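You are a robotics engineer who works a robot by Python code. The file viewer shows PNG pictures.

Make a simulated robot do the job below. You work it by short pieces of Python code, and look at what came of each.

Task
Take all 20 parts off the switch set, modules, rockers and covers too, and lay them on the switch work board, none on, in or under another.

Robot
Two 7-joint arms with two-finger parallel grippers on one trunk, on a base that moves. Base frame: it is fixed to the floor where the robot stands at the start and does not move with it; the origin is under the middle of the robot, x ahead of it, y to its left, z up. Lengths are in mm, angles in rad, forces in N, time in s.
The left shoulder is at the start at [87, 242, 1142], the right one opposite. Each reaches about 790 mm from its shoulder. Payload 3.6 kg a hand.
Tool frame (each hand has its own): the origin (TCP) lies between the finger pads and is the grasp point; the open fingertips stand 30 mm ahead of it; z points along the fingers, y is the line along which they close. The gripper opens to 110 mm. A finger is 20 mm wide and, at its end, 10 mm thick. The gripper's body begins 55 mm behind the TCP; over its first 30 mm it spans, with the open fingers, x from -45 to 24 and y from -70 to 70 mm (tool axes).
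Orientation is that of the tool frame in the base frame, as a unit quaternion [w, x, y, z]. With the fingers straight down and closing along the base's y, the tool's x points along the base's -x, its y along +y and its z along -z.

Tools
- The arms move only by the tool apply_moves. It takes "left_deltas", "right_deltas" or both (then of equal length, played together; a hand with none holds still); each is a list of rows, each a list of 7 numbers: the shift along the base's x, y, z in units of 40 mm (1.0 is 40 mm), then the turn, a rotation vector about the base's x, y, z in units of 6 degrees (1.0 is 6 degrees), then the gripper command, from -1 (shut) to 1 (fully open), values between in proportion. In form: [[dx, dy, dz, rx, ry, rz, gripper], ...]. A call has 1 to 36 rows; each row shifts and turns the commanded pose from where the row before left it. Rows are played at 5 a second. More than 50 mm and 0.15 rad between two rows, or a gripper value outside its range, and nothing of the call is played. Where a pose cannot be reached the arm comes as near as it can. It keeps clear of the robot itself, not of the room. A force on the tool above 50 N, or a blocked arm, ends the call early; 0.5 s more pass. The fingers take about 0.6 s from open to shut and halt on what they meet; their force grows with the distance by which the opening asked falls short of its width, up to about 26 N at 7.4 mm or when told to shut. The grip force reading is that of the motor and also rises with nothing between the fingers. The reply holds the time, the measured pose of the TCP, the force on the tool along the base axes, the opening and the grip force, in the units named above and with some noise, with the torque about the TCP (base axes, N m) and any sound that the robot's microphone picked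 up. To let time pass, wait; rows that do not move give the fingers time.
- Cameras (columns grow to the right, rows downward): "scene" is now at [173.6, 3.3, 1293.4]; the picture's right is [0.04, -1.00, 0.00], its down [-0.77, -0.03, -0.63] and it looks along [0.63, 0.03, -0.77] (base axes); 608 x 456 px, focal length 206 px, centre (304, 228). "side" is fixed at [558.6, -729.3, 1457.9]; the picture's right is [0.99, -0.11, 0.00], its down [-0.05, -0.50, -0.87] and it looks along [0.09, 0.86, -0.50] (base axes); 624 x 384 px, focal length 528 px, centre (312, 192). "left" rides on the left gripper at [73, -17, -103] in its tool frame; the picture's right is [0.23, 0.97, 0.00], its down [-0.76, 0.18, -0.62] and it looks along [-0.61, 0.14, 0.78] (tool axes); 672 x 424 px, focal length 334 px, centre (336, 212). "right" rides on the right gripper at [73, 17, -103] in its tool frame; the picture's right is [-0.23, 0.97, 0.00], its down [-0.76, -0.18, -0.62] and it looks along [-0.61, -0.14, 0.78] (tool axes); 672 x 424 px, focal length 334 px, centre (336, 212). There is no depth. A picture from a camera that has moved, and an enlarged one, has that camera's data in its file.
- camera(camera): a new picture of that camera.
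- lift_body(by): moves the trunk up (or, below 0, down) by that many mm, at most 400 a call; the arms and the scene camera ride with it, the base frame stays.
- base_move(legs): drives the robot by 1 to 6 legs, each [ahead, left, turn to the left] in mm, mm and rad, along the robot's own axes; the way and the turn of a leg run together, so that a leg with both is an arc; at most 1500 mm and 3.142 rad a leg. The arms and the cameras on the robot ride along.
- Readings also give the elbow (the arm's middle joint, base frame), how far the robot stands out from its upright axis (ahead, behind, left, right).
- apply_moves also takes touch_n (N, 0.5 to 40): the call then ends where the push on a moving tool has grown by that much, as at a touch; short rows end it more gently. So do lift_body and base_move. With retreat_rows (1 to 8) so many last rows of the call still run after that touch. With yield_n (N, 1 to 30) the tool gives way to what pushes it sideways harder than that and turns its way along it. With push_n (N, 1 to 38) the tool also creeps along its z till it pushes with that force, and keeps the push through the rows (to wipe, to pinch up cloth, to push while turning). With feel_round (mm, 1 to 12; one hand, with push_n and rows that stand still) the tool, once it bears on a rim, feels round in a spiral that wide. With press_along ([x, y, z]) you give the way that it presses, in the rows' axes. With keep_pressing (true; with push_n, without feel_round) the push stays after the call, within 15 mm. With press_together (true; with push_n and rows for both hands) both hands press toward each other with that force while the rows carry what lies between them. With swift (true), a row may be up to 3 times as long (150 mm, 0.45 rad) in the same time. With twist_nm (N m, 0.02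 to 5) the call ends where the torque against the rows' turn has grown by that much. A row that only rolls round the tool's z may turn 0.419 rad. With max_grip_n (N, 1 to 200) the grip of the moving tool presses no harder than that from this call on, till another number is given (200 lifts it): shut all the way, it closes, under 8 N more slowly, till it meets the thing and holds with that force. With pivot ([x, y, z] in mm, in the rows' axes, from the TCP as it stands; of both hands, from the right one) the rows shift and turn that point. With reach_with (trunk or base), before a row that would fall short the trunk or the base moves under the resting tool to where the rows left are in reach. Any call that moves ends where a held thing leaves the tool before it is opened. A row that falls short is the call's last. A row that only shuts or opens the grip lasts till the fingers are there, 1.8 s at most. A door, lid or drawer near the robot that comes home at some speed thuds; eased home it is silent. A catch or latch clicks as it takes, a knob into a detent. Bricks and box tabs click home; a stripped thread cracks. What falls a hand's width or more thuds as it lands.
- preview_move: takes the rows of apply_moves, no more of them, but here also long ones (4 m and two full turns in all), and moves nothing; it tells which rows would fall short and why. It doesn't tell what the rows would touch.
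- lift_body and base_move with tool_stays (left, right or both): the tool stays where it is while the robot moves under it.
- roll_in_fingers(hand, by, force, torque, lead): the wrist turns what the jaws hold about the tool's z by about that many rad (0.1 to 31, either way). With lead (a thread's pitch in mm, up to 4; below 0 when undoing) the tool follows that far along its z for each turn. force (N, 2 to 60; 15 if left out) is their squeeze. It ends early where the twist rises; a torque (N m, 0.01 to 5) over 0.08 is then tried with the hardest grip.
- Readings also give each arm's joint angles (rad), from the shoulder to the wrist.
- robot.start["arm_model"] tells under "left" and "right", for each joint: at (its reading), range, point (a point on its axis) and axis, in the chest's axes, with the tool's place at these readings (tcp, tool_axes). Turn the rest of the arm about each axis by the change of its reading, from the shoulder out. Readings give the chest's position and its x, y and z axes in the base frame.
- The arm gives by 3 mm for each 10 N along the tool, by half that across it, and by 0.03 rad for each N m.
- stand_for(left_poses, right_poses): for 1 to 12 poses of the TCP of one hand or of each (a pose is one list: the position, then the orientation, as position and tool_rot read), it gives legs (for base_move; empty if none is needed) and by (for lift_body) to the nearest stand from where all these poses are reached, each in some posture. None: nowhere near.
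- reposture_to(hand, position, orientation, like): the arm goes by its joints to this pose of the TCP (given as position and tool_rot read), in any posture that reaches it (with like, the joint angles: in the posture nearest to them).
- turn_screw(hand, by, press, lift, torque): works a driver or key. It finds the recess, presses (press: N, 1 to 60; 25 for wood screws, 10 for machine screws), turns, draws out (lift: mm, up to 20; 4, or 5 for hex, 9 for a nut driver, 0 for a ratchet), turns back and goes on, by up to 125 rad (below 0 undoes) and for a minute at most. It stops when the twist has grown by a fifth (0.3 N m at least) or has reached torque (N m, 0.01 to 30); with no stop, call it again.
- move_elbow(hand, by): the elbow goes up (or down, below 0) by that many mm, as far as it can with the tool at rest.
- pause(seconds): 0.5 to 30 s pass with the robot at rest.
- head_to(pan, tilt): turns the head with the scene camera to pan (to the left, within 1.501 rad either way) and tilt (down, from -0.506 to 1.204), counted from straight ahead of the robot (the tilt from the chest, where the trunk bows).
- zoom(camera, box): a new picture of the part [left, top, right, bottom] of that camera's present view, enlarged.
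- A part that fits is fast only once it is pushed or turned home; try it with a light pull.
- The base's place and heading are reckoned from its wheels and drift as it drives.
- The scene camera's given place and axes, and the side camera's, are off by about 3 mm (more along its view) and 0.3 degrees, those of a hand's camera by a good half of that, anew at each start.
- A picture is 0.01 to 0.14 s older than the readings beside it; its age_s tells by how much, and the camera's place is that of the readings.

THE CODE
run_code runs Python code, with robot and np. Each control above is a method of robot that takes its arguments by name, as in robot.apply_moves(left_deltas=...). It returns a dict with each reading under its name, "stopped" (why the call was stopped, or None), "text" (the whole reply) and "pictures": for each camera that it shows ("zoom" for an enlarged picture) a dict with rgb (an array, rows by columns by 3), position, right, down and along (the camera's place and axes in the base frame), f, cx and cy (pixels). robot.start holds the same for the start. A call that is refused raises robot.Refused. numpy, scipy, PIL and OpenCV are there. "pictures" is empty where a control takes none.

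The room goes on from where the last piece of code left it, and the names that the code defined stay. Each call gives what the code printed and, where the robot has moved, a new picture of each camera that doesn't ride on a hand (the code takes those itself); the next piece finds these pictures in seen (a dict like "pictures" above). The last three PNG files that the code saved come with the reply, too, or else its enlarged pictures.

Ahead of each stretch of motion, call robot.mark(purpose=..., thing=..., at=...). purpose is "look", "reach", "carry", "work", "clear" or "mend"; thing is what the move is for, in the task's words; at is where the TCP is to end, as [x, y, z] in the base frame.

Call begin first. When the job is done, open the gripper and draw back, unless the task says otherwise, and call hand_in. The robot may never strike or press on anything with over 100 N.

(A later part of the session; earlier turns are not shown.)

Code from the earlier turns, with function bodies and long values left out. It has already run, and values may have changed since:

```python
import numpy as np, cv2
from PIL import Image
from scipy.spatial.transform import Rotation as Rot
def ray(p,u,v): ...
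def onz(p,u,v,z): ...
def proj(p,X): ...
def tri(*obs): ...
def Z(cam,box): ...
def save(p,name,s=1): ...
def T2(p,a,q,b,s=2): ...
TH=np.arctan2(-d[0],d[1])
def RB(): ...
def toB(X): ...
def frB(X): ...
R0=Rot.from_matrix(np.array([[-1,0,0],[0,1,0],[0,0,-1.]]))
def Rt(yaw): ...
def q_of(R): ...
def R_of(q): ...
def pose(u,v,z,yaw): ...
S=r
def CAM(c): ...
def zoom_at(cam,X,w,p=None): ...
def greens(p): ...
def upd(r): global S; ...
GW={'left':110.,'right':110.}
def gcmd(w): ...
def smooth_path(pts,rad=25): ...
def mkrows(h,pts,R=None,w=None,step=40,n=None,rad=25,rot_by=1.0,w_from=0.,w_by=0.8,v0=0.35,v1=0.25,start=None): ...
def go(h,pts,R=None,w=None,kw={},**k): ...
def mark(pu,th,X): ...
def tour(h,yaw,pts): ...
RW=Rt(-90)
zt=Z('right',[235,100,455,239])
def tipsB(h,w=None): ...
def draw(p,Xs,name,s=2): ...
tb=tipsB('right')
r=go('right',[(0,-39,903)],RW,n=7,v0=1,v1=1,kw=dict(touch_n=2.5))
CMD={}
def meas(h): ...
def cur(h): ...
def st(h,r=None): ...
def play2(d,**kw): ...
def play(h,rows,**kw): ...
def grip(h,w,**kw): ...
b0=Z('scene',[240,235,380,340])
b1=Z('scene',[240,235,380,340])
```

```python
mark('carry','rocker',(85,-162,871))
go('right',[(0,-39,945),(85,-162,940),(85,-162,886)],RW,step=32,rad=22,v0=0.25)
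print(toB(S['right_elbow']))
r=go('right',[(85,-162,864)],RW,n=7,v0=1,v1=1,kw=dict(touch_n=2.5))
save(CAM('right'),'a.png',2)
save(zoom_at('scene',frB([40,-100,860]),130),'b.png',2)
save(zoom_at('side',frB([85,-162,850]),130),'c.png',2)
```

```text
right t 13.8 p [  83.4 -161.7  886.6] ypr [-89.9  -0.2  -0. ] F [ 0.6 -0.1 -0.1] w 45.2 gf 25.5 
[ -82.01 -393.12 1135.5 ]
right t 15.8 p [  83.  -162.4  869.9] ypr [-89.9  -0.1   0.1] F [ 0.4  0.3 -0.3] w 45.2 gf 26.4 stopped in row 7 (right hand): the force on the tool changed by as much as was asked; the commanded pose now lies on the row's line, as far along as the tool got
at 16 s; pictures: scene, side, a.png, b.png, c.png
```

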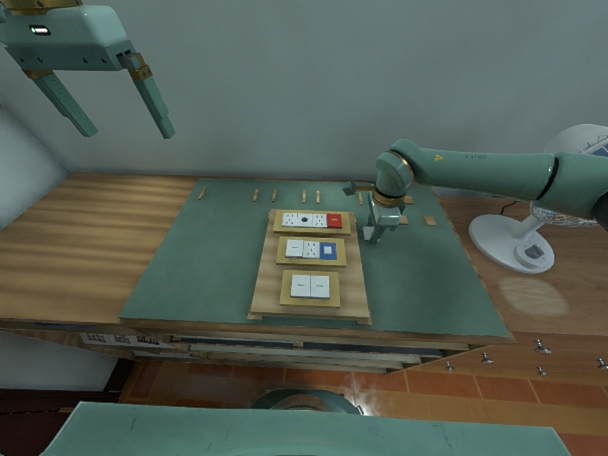

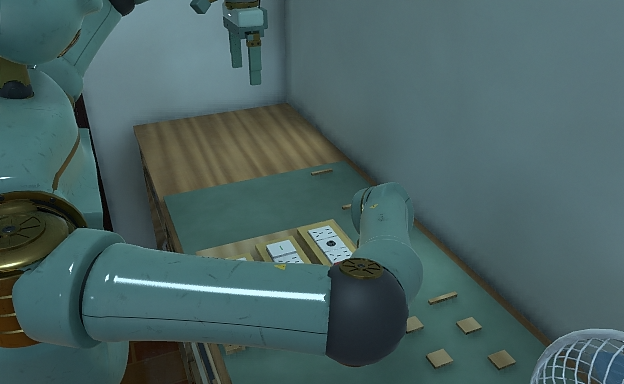

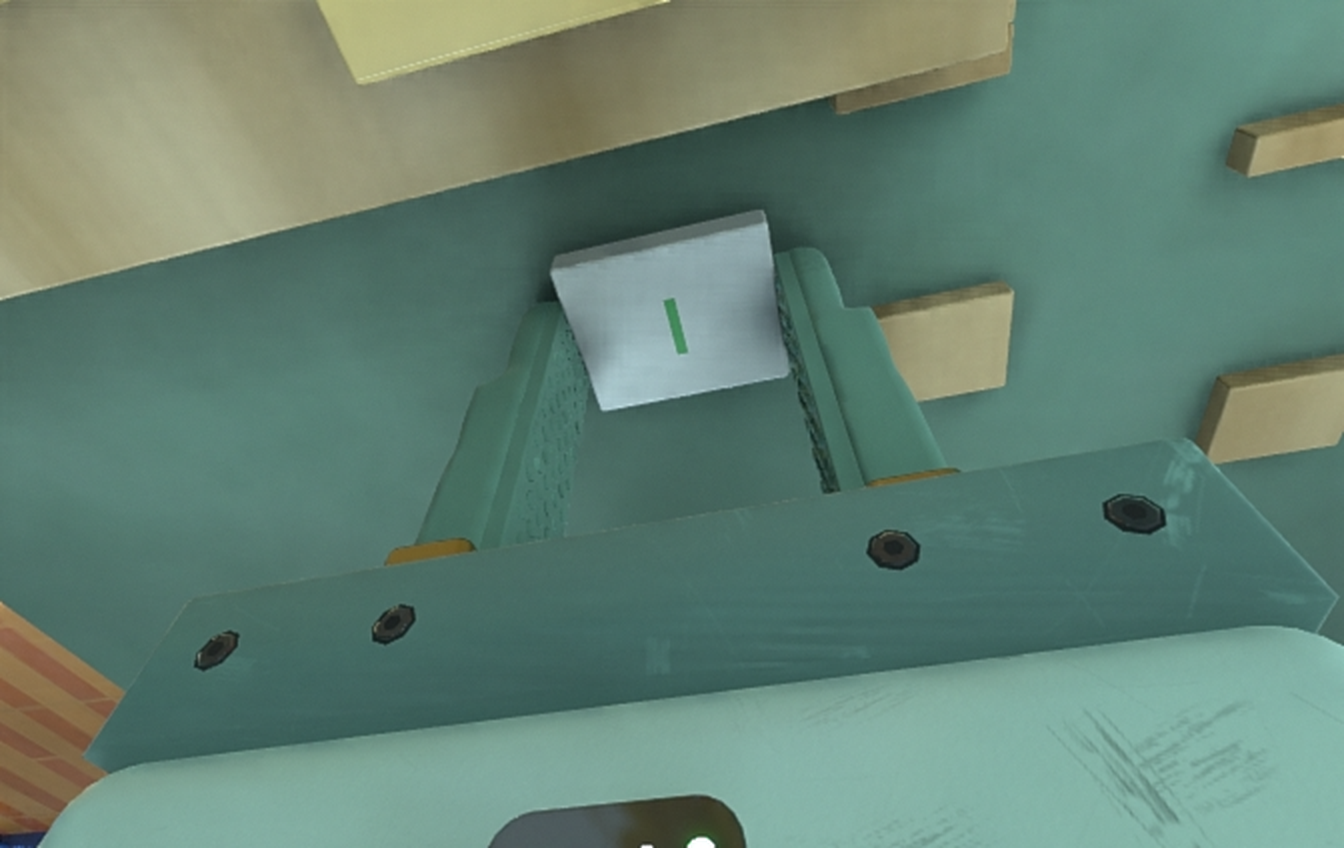

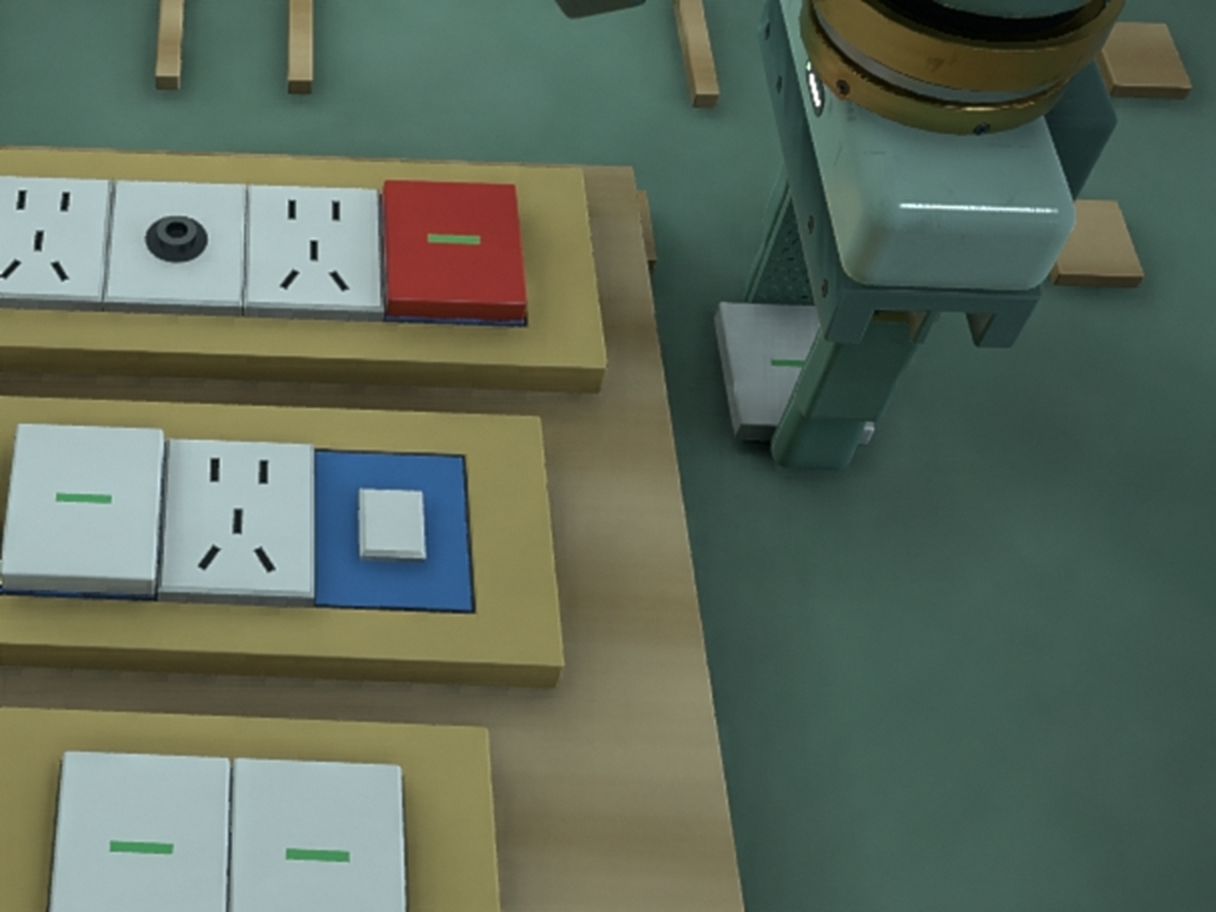

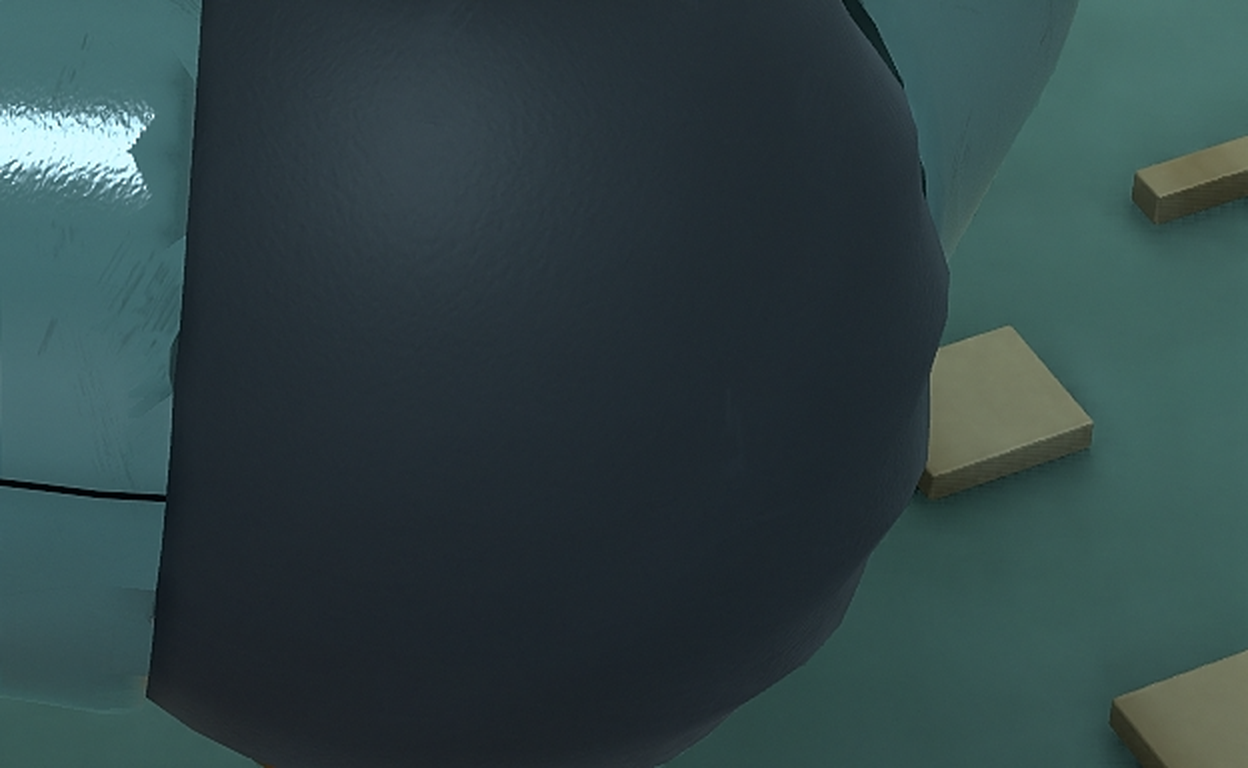

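```python
CMD['right']=(np.array([85,-162,869.7]),RW)
def play2(d,**kw):
    r=upd(robot.apply_moves(**{h+'_deltas':rows for h,rows in d.items()},**kw))
    for h,rows in d.items():
        GW[h]=(rows[-1][6]+1)*55; p,R=CMD[h]; path=[p]
        for row in rows:
            p=p+RB().T@np.array(row[:3])*40; R=Rot.from_rotvec(np.array(row[3:6])*np.radians(6))*R; path.append(p)
        if r['stopped']:
            pm,Rm=meas(h)
            dense=np.vstack([np.linspace(a,b,60) for a,b in zip(path[:-1],path[1:])])
            p=dense[np.argmin(np.linalg.norm(dense-pm,axis=1))]
            if np.linalg.norm(p-pm)>4: p=pm
            if (Rm*R.inv()).magnitude()>0.03: R=Rm
        CMD[h]=(p,R); st(h,r)
    return r
def ok(r):
    if r['stopped']: raise RuntimeError(r['stopped'])
    return r
def reach(h,thing,u,v,z,w,zup=945):
    p,_=cur(h); mark('reach',thing,(u,v,z))
    return ok(go(h,[(p[0],p[1],max(zup,p[2])),(u,v,zup),(u,v,z)],RW,w,step=36,rad=22,v1=0.12,w_from=0.25,w_by=0.6))
def release(h,thing,w):
    p,_=cur(h); mark('clear',thing,(p[0],p[1],p[2]+40)); return grip(h,w)
release('right','rocker',56)
reach('right','red rocker',92,-58.5,911.6,56)
save(CAM('right'),'a.png',2)
```

```text
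right t 16.6 p [  83.7 -161.   870.1] ypr [-89.9  -0.1   0.1] F [ 1.  -0.5  0.6] w 56.3 gf 0.1 
right t 18.9 p [ 90.6 -57.4 911.6] ypr [-89.9  -0.1   0.1] F [-0.2 -0.2  0.6] w 56.3 gf 0.0
at 19 s; pictures: scene, side, a.png
```

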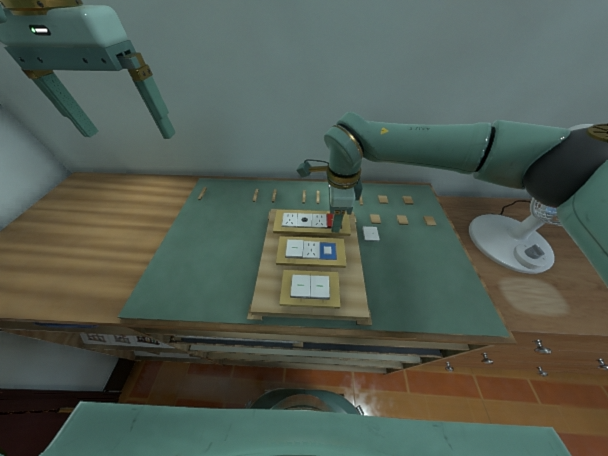

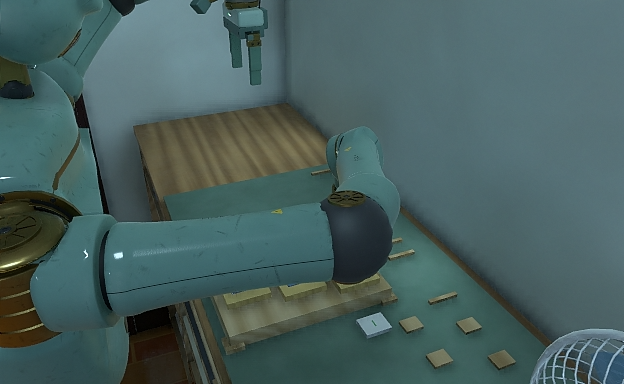

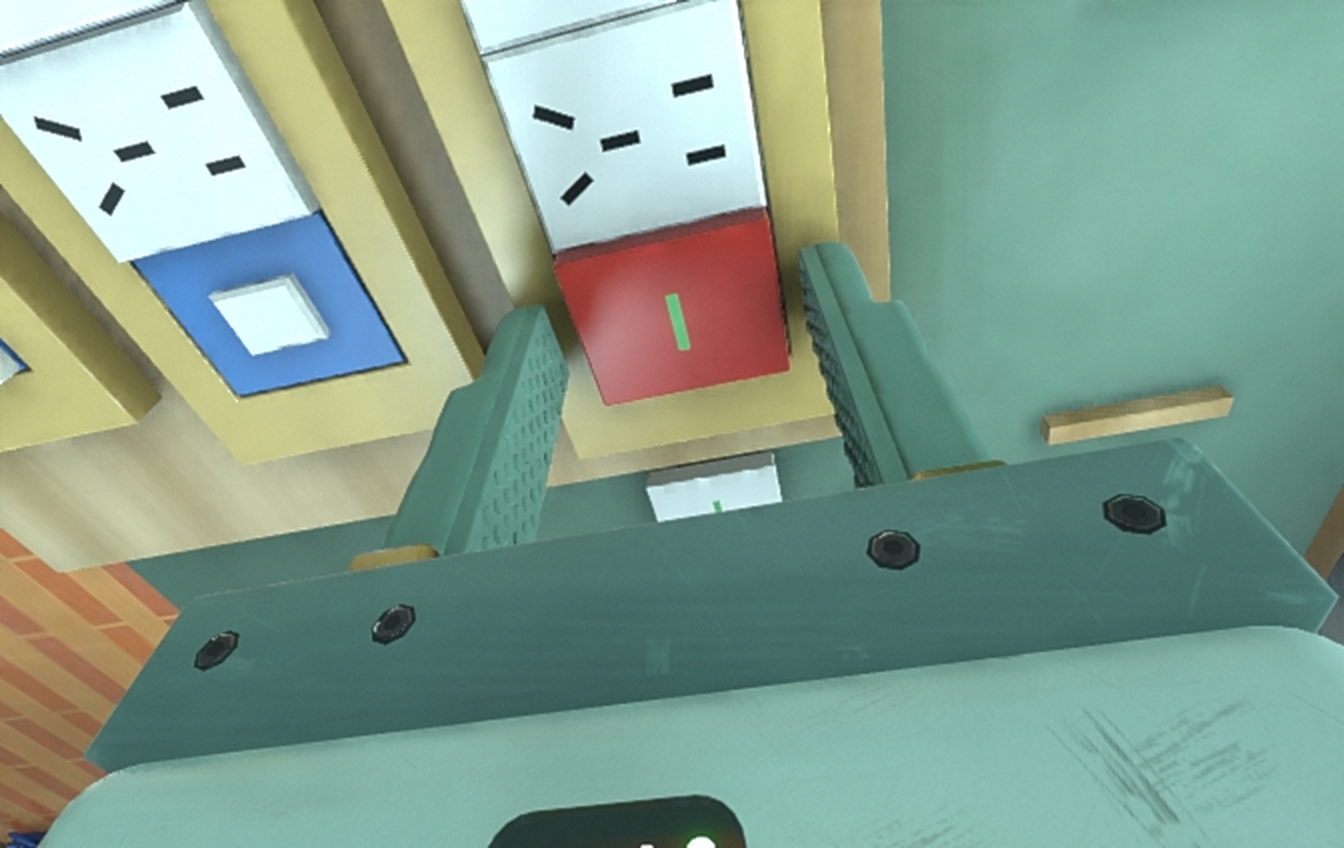

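```python
def sync(h,a=1.0):
    p,R=CMD[h]; CMD[h]=(p+a*(meas(h)[0]-p),R)
def close_at(h,X,a=0.7):
    sync(h,a); d=np.array(X,float)-CMD[h][0]
    rows=[]
    if np.linalg.norm(d)>1.0: rows.append([*map(float,RB()@d/40),0,0,0,gcmd(GW[h])])
    rows.append([0,0,0,0,0,0,-1]); return play(h,rows)
def pull(h,thing,dz=10,lim=14):
    p,_=cur(h); X=p+[0,0,dz]; mark('work',thing,X)
    return go(h,[X],RW,n=max(2,int(np.ceil(dz/4))),v0=1,v1=1,kw=dict(touch_n=lim))
close_at('right',(92,-58.5,911.4))
pull('right','red rocker',8)
save(CAM('right'),'a.png',2)
```

```text
right t 19.9 p [ 92.1 -59.  912.6] ypr [-89.9   0.2   0. ] F [ 0.1 -0.1 -0.5] w 45.2 gf 25.8 heard: pop
right t 20.7 p [ 90.7 -58.5 919.7] ypr [-89.9   0.2   0. ] F [ 0.6  0.5 -1.2] w 45.2 gf 25.7
at 21 s; pictures: scene, side, a.png
```

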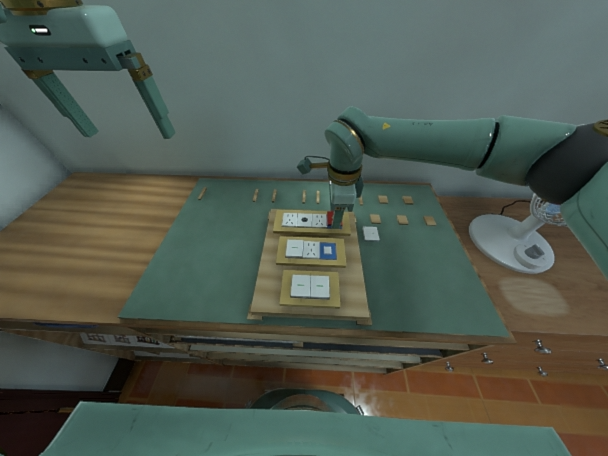

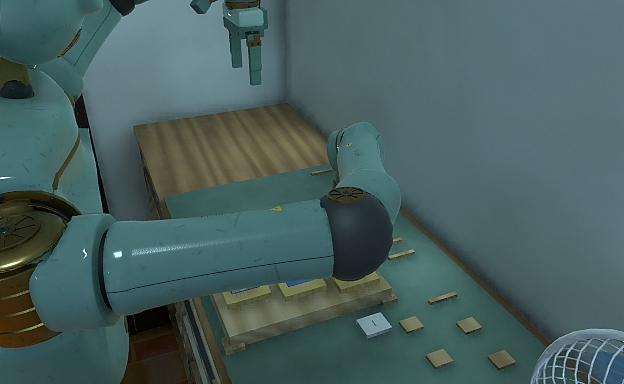

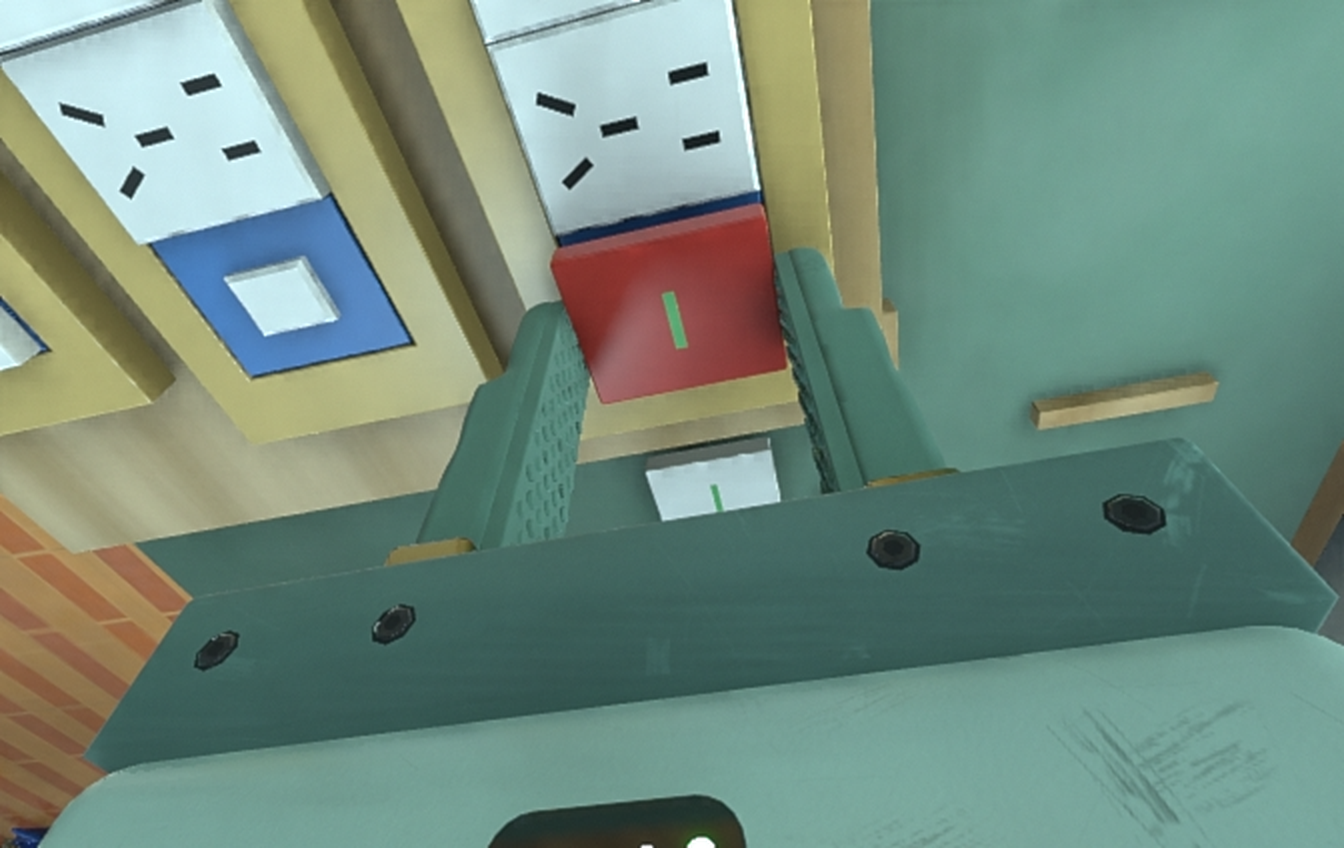

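```python
def carry(h,thing,u,v,z,zup=945,pre=6,over=5,step=34):
    p,_=cur(h); mark('carry',thing,(u,v,z))
    ok(go(h,[(p[0],p[1],zup),(u,v,zup-3),(u,v,z+pre)],RW,step=step,rad=22,v0=0.25,v1=0.2))
    r=go(h,[(u,v,z-over)],RW,n=int(np.ceil((pre+over)/3.2)),v0=1,v1=1,kw=dict(touch_n=2.5))
    print('elbow',toB(S[h+'_elbow']).round()); return r
def held(h,w): 
    assert abs(S[h+'_grip_width']-w)<3.5 and S[h+'_gripper_force']>10,'not held'
def take_rocker(u,v):
    reach('right','rocker',u,v,911.6,56)
    r=close_at('right',(u,v,911.4)); held('right',45)
    if 'pop' not in r['text']: ok(pull('right','rocker',8)); held('right',45)
carry('right','red rocker',85,-216,870.5);held('right',45)
release('right','red rocker',56)
take_rocker(0,39)
carry('right','rocker',85,-270,870);held('right',45)
release('right','rocker',56)
save(CAM('right'),'a.png',2)
```

```text
right t 23.1 p [  86.  -216.7  874.8] ypr [-90.   -0.1   0.1] F [-0.1  0.3  0.1] w 45.2 gf 26.0 
right t 24.3 p [  84.8 -218.   870.3] ypr [-90.   -0.1   0.1] F [ 0.4 -0.8 -0.3] w 45.2 gf 25.7 stopped in row 3 (right hand): the force on the tool changed by as much as was asked; the commanded pose now lies on the row's line, as far along as the tool got
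elbow [-104. -424. 1136.]
right t 24.9 p [  84.7 -218.   870.1] ypr [-90.   -0.1   0.1] F [-0.4 -0.1  0.5] w 56.3 gf 0.1 
right t 27.8 p [ -0.2  37.2 912.8] ypr [-90.   -0.1   0.1] F [ 0.3 -0.1  0.3] w 56.3 gf 0.1 
right t 28.9 p [ -0.5  38.8 912.7] ypr [-90.   -0.1  -0.1] F [-1.1 -0.7  0.7] w 45.5 gf 25.8 
right t 29.7 p [  2.3  40.  919.7] ypr [-90.1  -0.5  -0.1] F [-0.1  0.6  1. ] w 45.5 gf 26.7 heard: pop
right t 33.1 p [  85.9 -268.9  877.4] ypr [-89.9  -0.2   0.1] F [0.3 0.5 0. ] w 45.5 gf 25.9 
right t 34.4 p [  83.  -269.   871.8] ypr [-90.   -0.2   0.1] F [-0.3  0.4 -0.7] w 45.5 gf 25.8 stopped in row 4 (right hand): the force on the tool changed by as much as was asked; the commanded pose now lies on the row's line, as far along as the tool got
elbow [-125. -454. 1140.]
right t 35.1 p [  85.4 -268.6  872.6] ypr [-90.   -0.2   0.1] F [-0.3 -0.2  0.4] w 56.3 gf 0.2
at 35 s; pictures: scene, side, a.png
```

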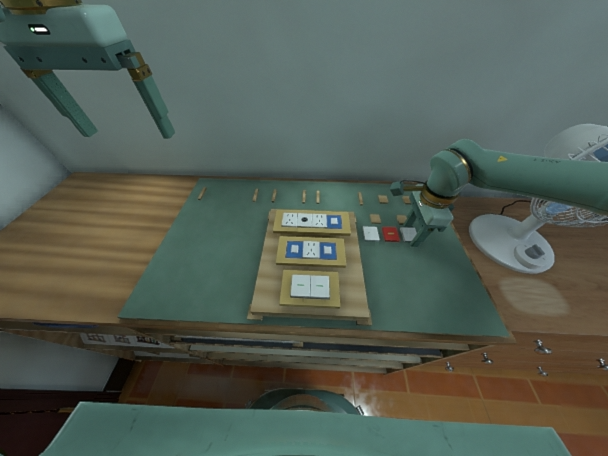

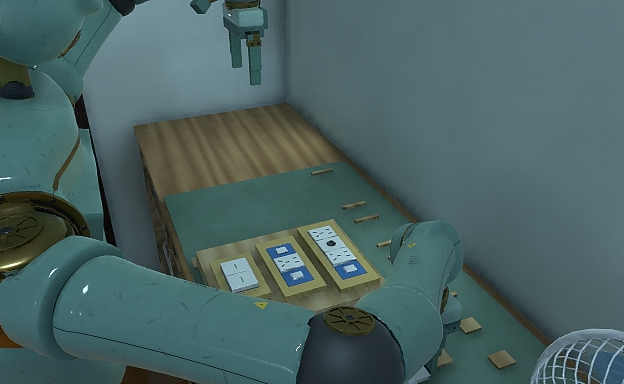

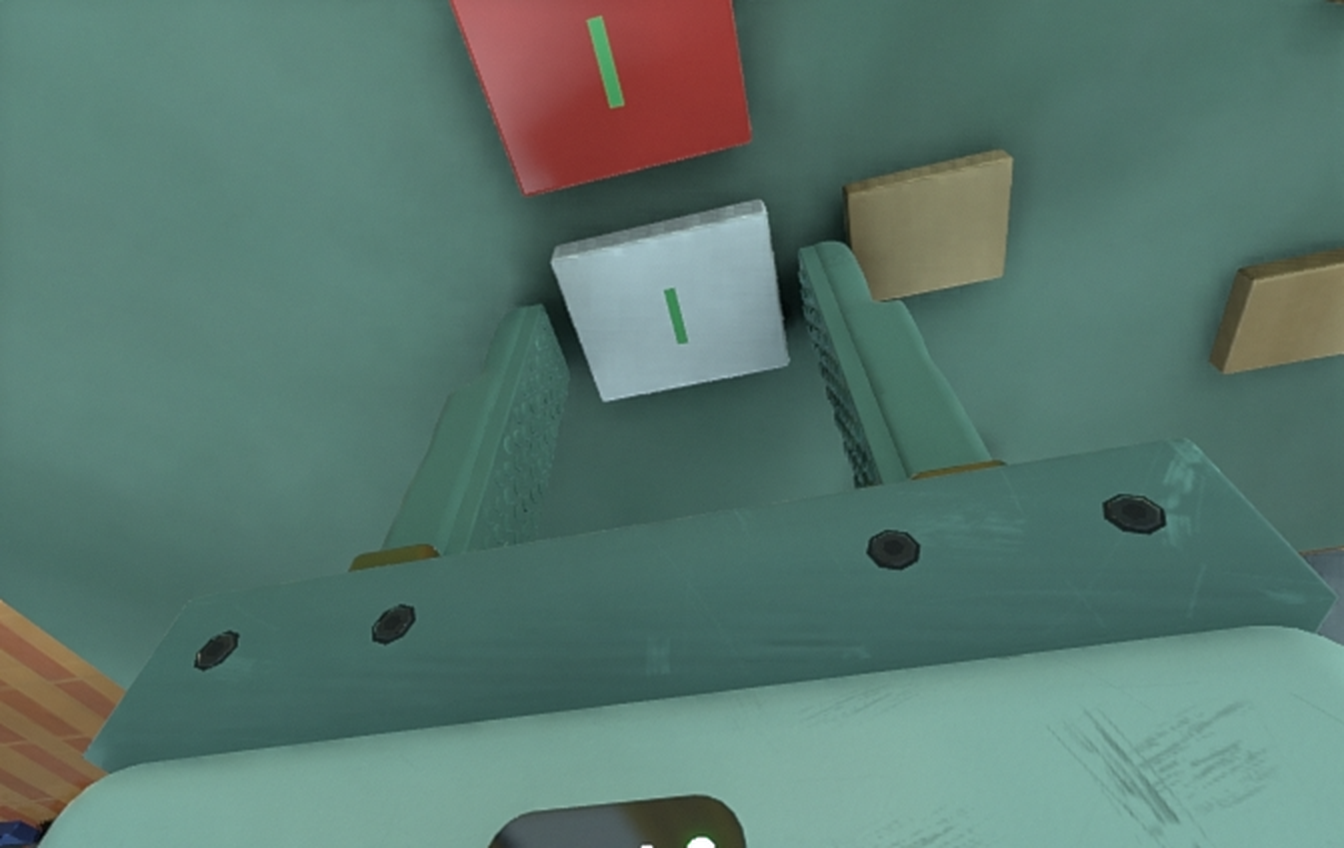

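```python
def close_at(h,X,a=0.4):
    sync(h,a); d=np.array(X,float)-CMD[h][0]
    rows=[]
    if np.linalg.norm(d)>1.1: rows.append([*map(float,RB()@d/40),0,0,0,gcmd(GW[h])])
    rows.append([0,0,0,0,0,0,-1]); return play(h,rows)
take_rocker(-92,-19.5)
carry('right','rocker',17,-270,871);held('right',45)
release('right','rocker',56)
take_rocker(-92,19.5)
carry('right','rocker',17,-216,871);held('right',45)
release('right','rocker',56)
save(CAM('right'),'a.png',2)
save(Z('scene',[240,190,450,345]),'b.png',2)
```

```text
right t 38.4 p [-90.3 -18.5 912.5] ypr [-90.   -0.1   0.1] F [0.5 0.  0.7] w 56.3 gf 0.2 
right t 39.3 p [-92.7 -19.1 910.6] ypr [-90.   0.  -0.] F [-2.4 -1.3  1.8] w 45.3 gf 26.6 
right t 40.2 p [-90.7 -17.7 920. ] ypr [-90.   0.  -0.] F [-1.2  0.8 -0.4] w 45.3 gf 26.0 heard: pop
right t 43.2 p [  15.7 -271.4  875.6] ypr [-90.   0.  -0.] F [0.2 0.2 0.7] w 45.3 gf 25.8 
right t 44.5 p [  15.9 -269.5  870.6] ypr [-90.   0.  -0.] F [-0.  -0.4  0.4] w 45.3 gf 25.9 stopped in row 4 (right hand): the force on the tool changed by as much as was asked; the commanded pose now lies on the row's line, as far along as the tool got
elbow [-162. -484. 1136.]
right t 45.0 p [  15.3 -270.2  871.3] ypr [-90.    0.1  -0.1] F [-0.4  0.2  0. ] w 56.2 gf 0.0 
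right t 48.1 p [-92.1  20.  910.2] ypr [-90.    0.1  -0.1] F [-0.2 -0.8 -0.3] w 56.2 gf 0.0 
right t 49.5 p [-90.8  19.1 910.9] ypr [-90.   0.  -0.] F [-0.9 -1.2  1.1] w 45.3 gf 26.3 heard: pop
right t 52.5 p [  15.8 -214.6  877. ] ypr [-90.2  -0.2  -0. ] F [-0.2  0.5 -0.5] w 45.3 gf 25.6 
right t 54.0 p [  17.2 -216.6  871.1] ypr [-90.1  -0.2  -0. ] F [-0.1 -0.4  0. ] w 45.3 gf 26.1 stopped in row 4 (right hand): the force on the tool changed by as much as was asked; the commanded pose now lies on the row's line, as far along as the tool got
elbow [-130. -455. 1133.]
right t 54.8 p [  17.6 -216.6  870.8] ypr [-90.2   0.1  -0.1] F [ 0.4 -0.3 -0.1] w 56.4 gf 0.0
at 55 s; pictures: scene, side, a.png, b.png
```

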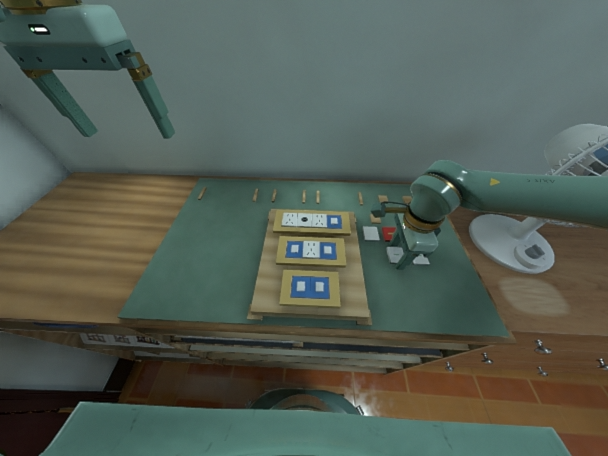

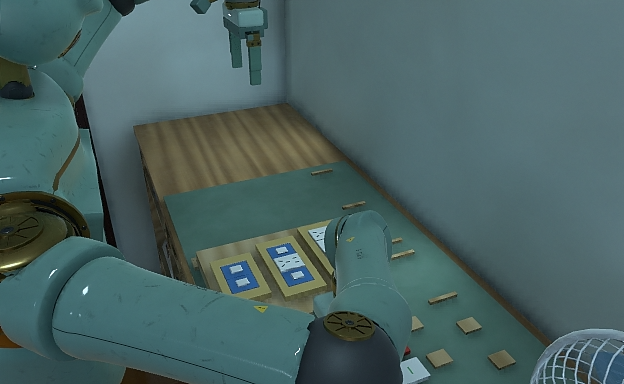

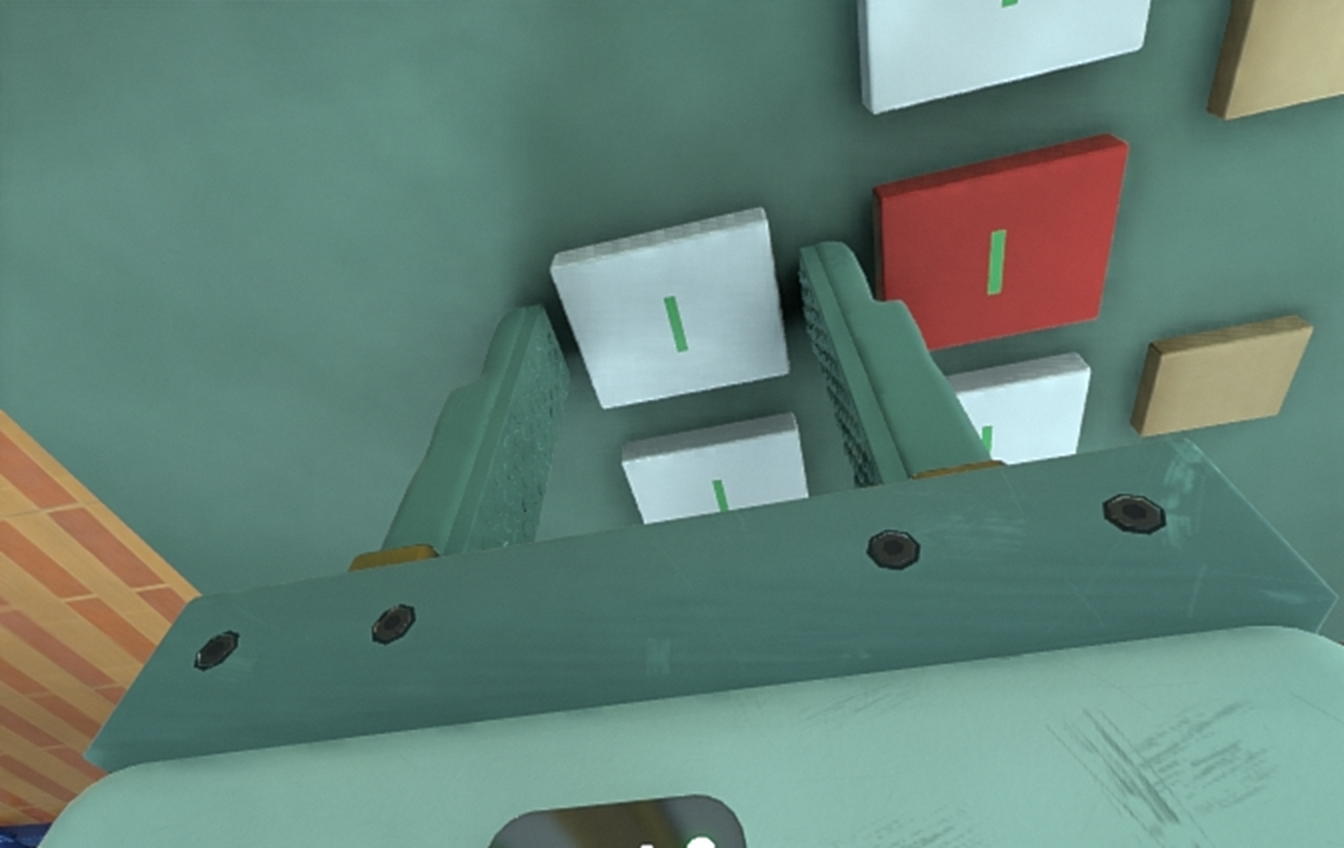

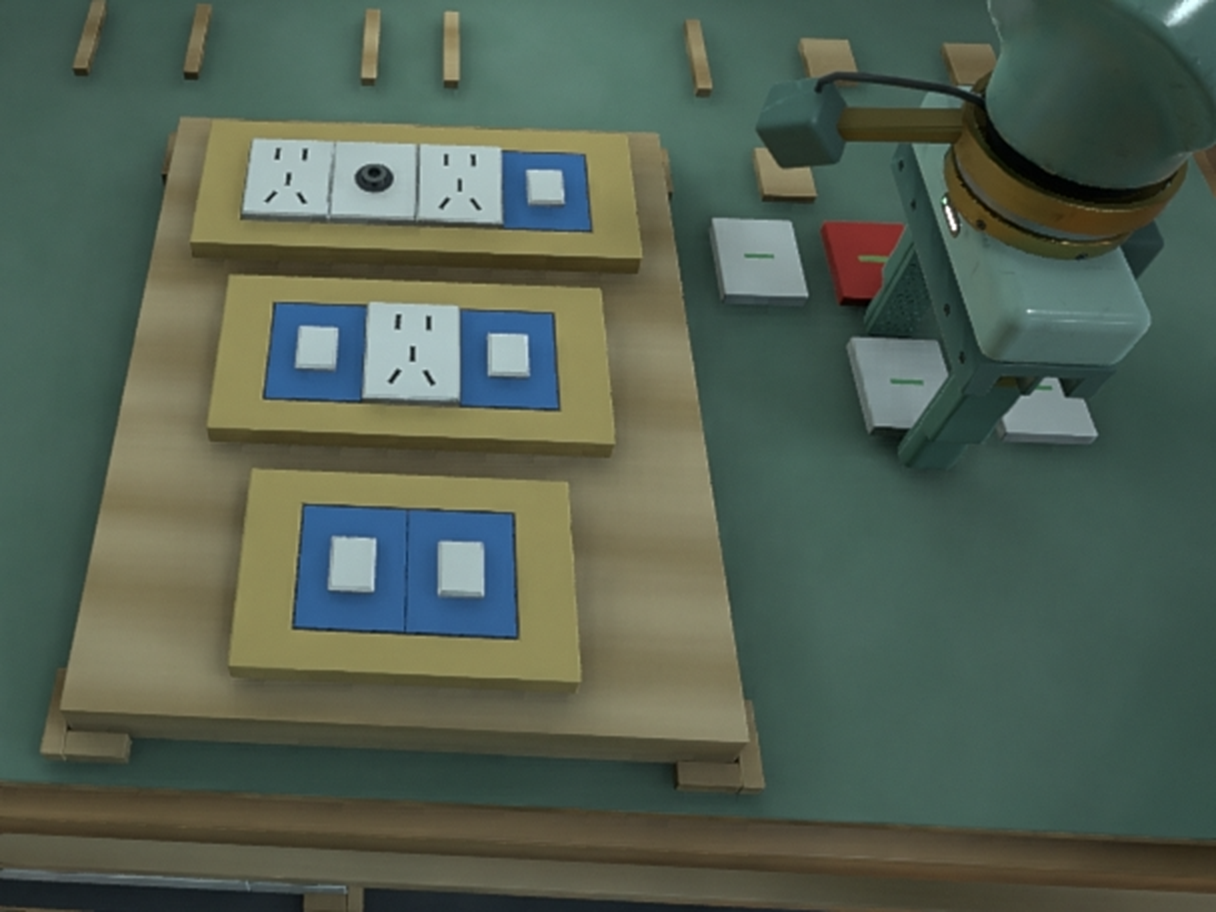

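```python
sync('left',0.5)
mark('reach','cover',(-92,0,900))
L=mkrows('left',[(-92,15,985),(-92,0,925)],RW,83,rot_by=0.9)
Rr=mkrows('right',[(17,-216,930),(10,-235,960)],RW,56,n=7); Rr+= [[0,0,0,0,0,0,gcmd(56)]]*(len(L)-len(Rr))
ok(play2({'left':L,'right':Rr}))
hl1=CAM('left');draw(hl1,tipsB('left')+[frB([-92+a*37.2,b*60,880]) for a in(-1,1) for b in (-1,1)]+[frB([-92+a*23.3,b*39.3,880]) for a in(-1,1) for b in (-1,0,1)],'a.png')
print(S['left_joint angles'])
```

```text
left t 58.1 p [-91.9  -0.6 925.9] ypr [-90.    0.1  -0.1] F [ 0.8  1.  -0.1] w 83.1 gf 0.0 
right t 58.1 p [  10.8 -234.7  957.9] ypr [-90.2   0.1  -0.1] F [-0.3  0.5  0.3] w 56.4 gf 0.0 
[1.67, 0.223, -1.574, 2.053, 2.11, -1.936, 0.881]
at 58 s; pictures: scene, side, a.png
```

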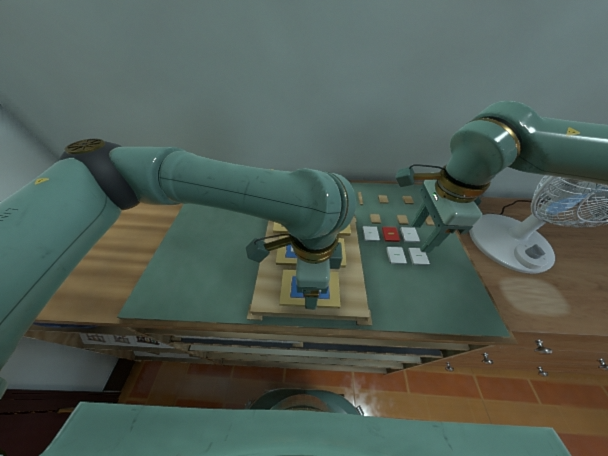

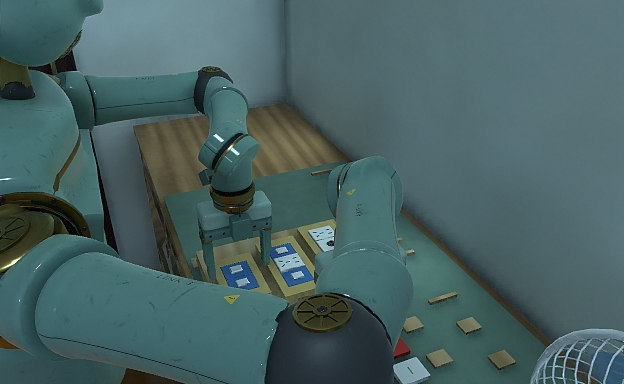

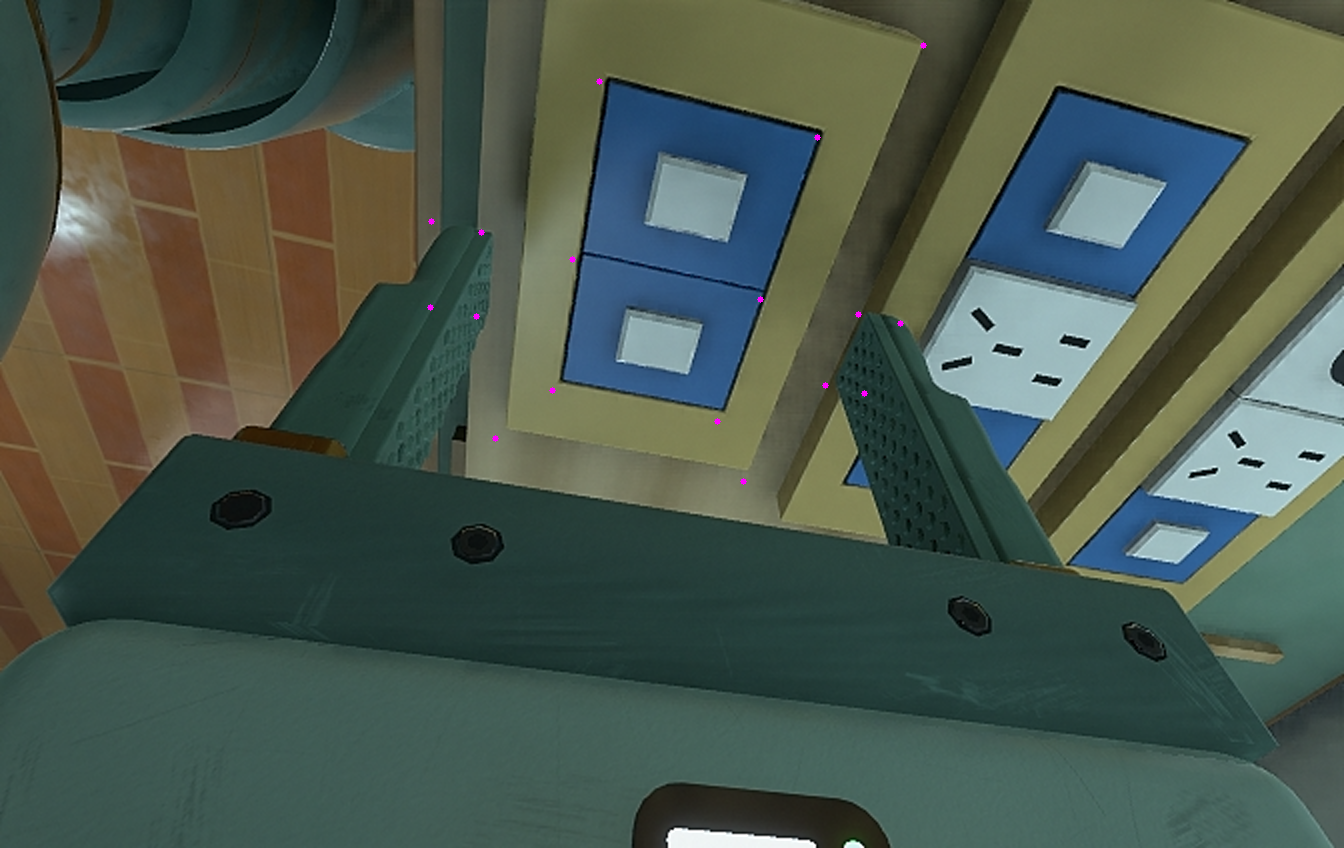

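```python
ok(go('left',[(-92.2,0,901)],RW,n=5,v0=1,v1=0.5,kw=dict(touch_n=3)))
close_at('left',(-92.2,0,901));held('left',74)
r=pull('left','cover',12)
save(CAM('left'),'a.png',2)
save(zoom_at('side',frB([-70,0,880]),130),'b.png',2)
```

```text
left t 59.6 p [-89.9  -0.7 900.9] ypr [-90.    0.1  -0.1] F [-0.2  0.6 -1. ] w 83.1 gf 0.0 
left t 60.6 p [-92.   -1.  900.6] ypr [-89.9   0.4  -0. ] F [-3.2 -0.5 -0.2] w 74.7 gf 25.7 
left t 62.3 p [-89.6  -0.4 913.1] ypr [-89.9   0.2  -0.1] F [ 0.7 -0.5 -0.7] w 74.7 gf 25.5 heard: pop
at 62 s; pictures: scene, side, a.png, b.png
```

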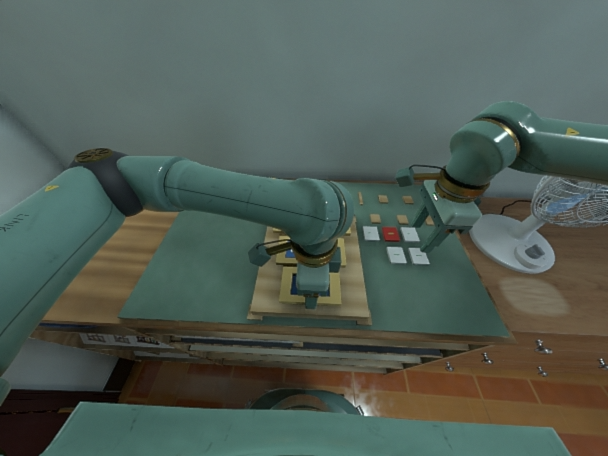

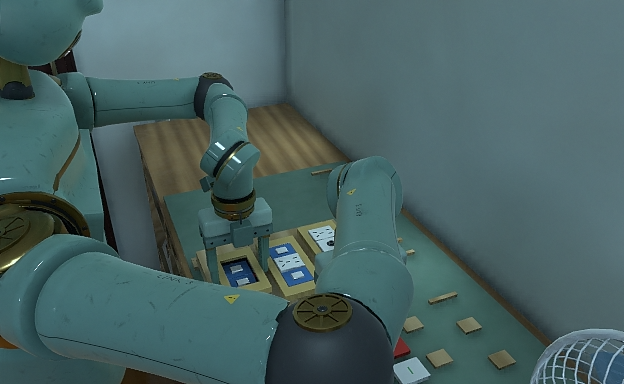

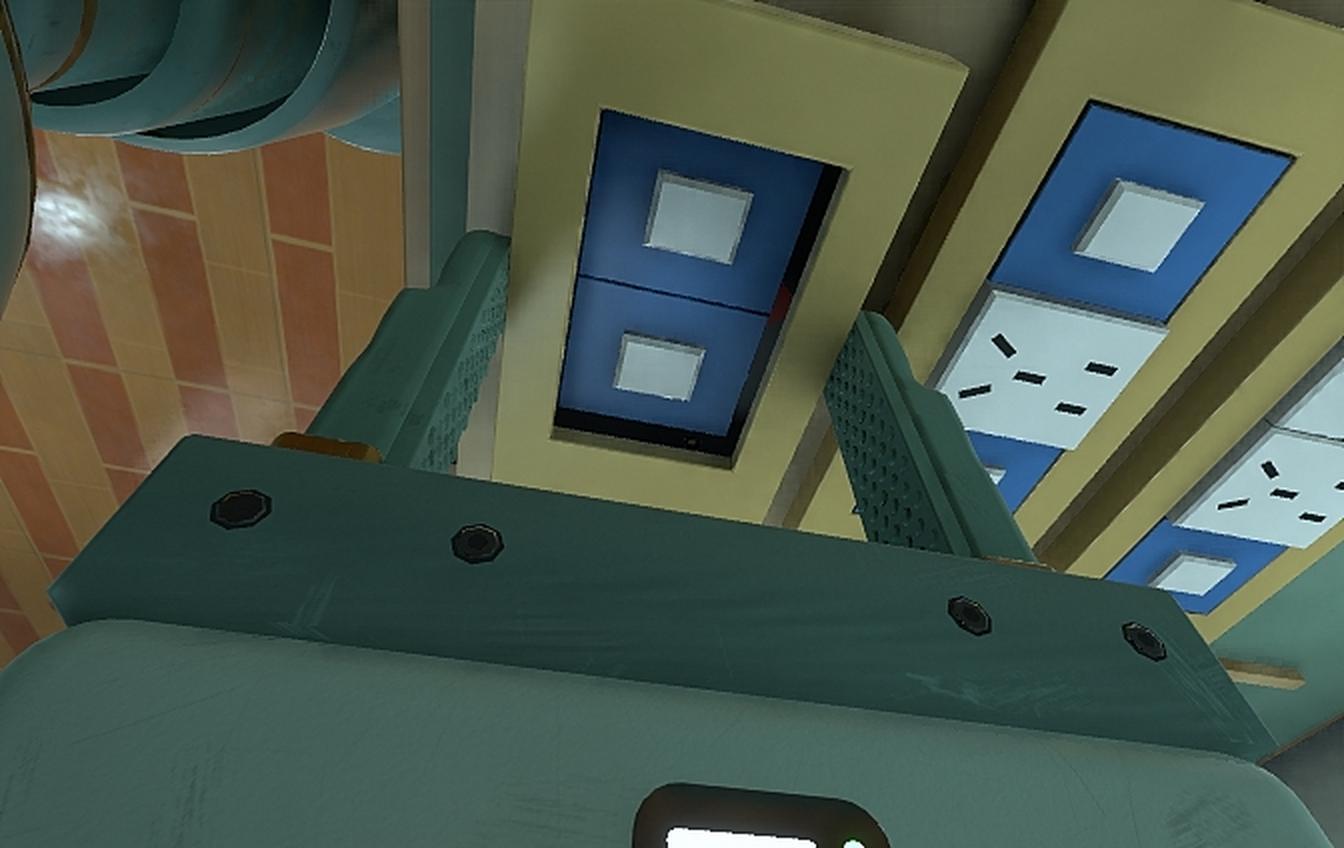

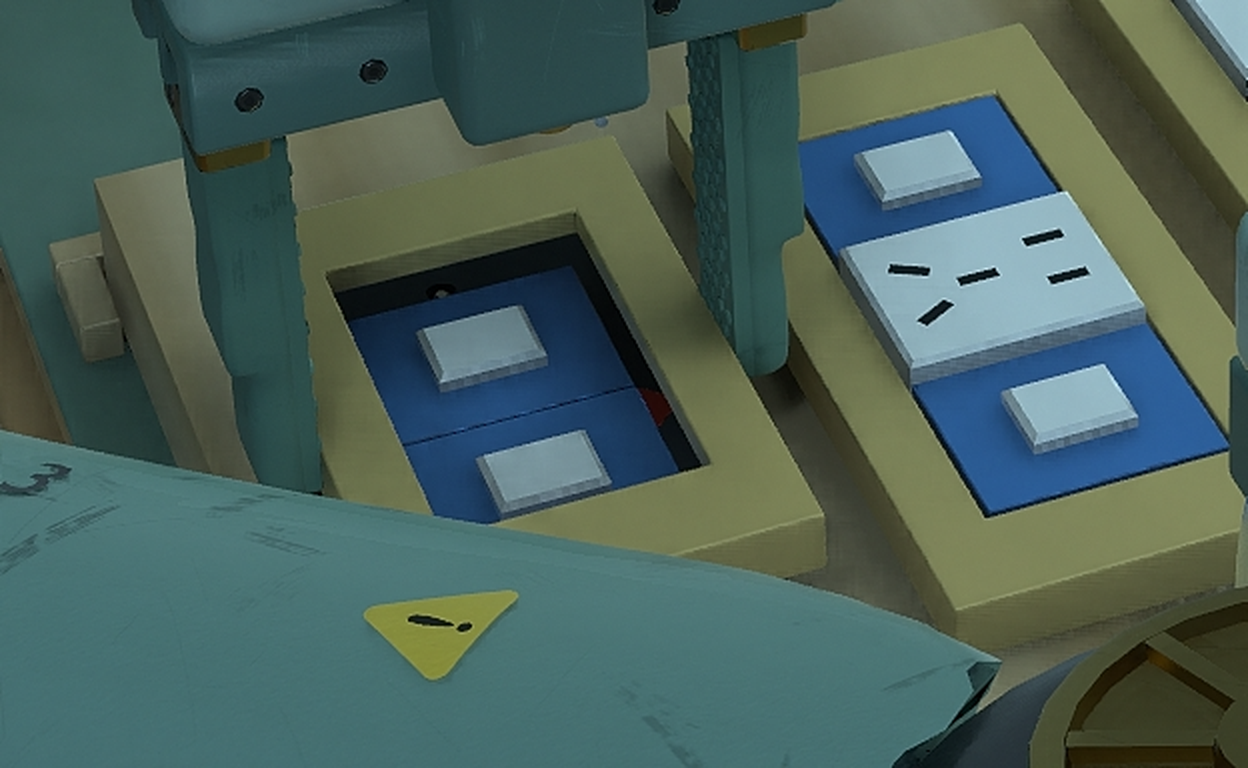

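```python
CMD['left']=(CMD['left'][0]+[1.6,-0.5,0],CMD['left'][1])
carry('left','cover',-111,328,872,zup=942);held('left',74)
save(CAM('left'),'a.png',2)
fa=zoom_at('scene',frB([-80,0,880]),102);save(fa,'b.png',2)
fb=zoom_at('side',frB([-80,0,880]),104);save(fb,'c.png',2)
```

```text
left t 65.7 p [-111.5  327.9  878.1] ypr [-89.9   0.2   0. ] F [ 0.1  0.3 -0.4] w 74.7 gf 26.0 
left t 67.0 p [-113.4  328.7  872.8] ypr [-89.9   0.2   0. ] F [-0.7 -0.3 -0.1] w 74.7 gf 25.8 stopped in row 4 (left hand): the force on the tool changed by as much as was asked; the commanded pose now lies on the row's line, as far along as the tool got
elbow [-288.  552. 1116.]
at 67 s; pictures: scene, side, a.png, b.png, c.png
```

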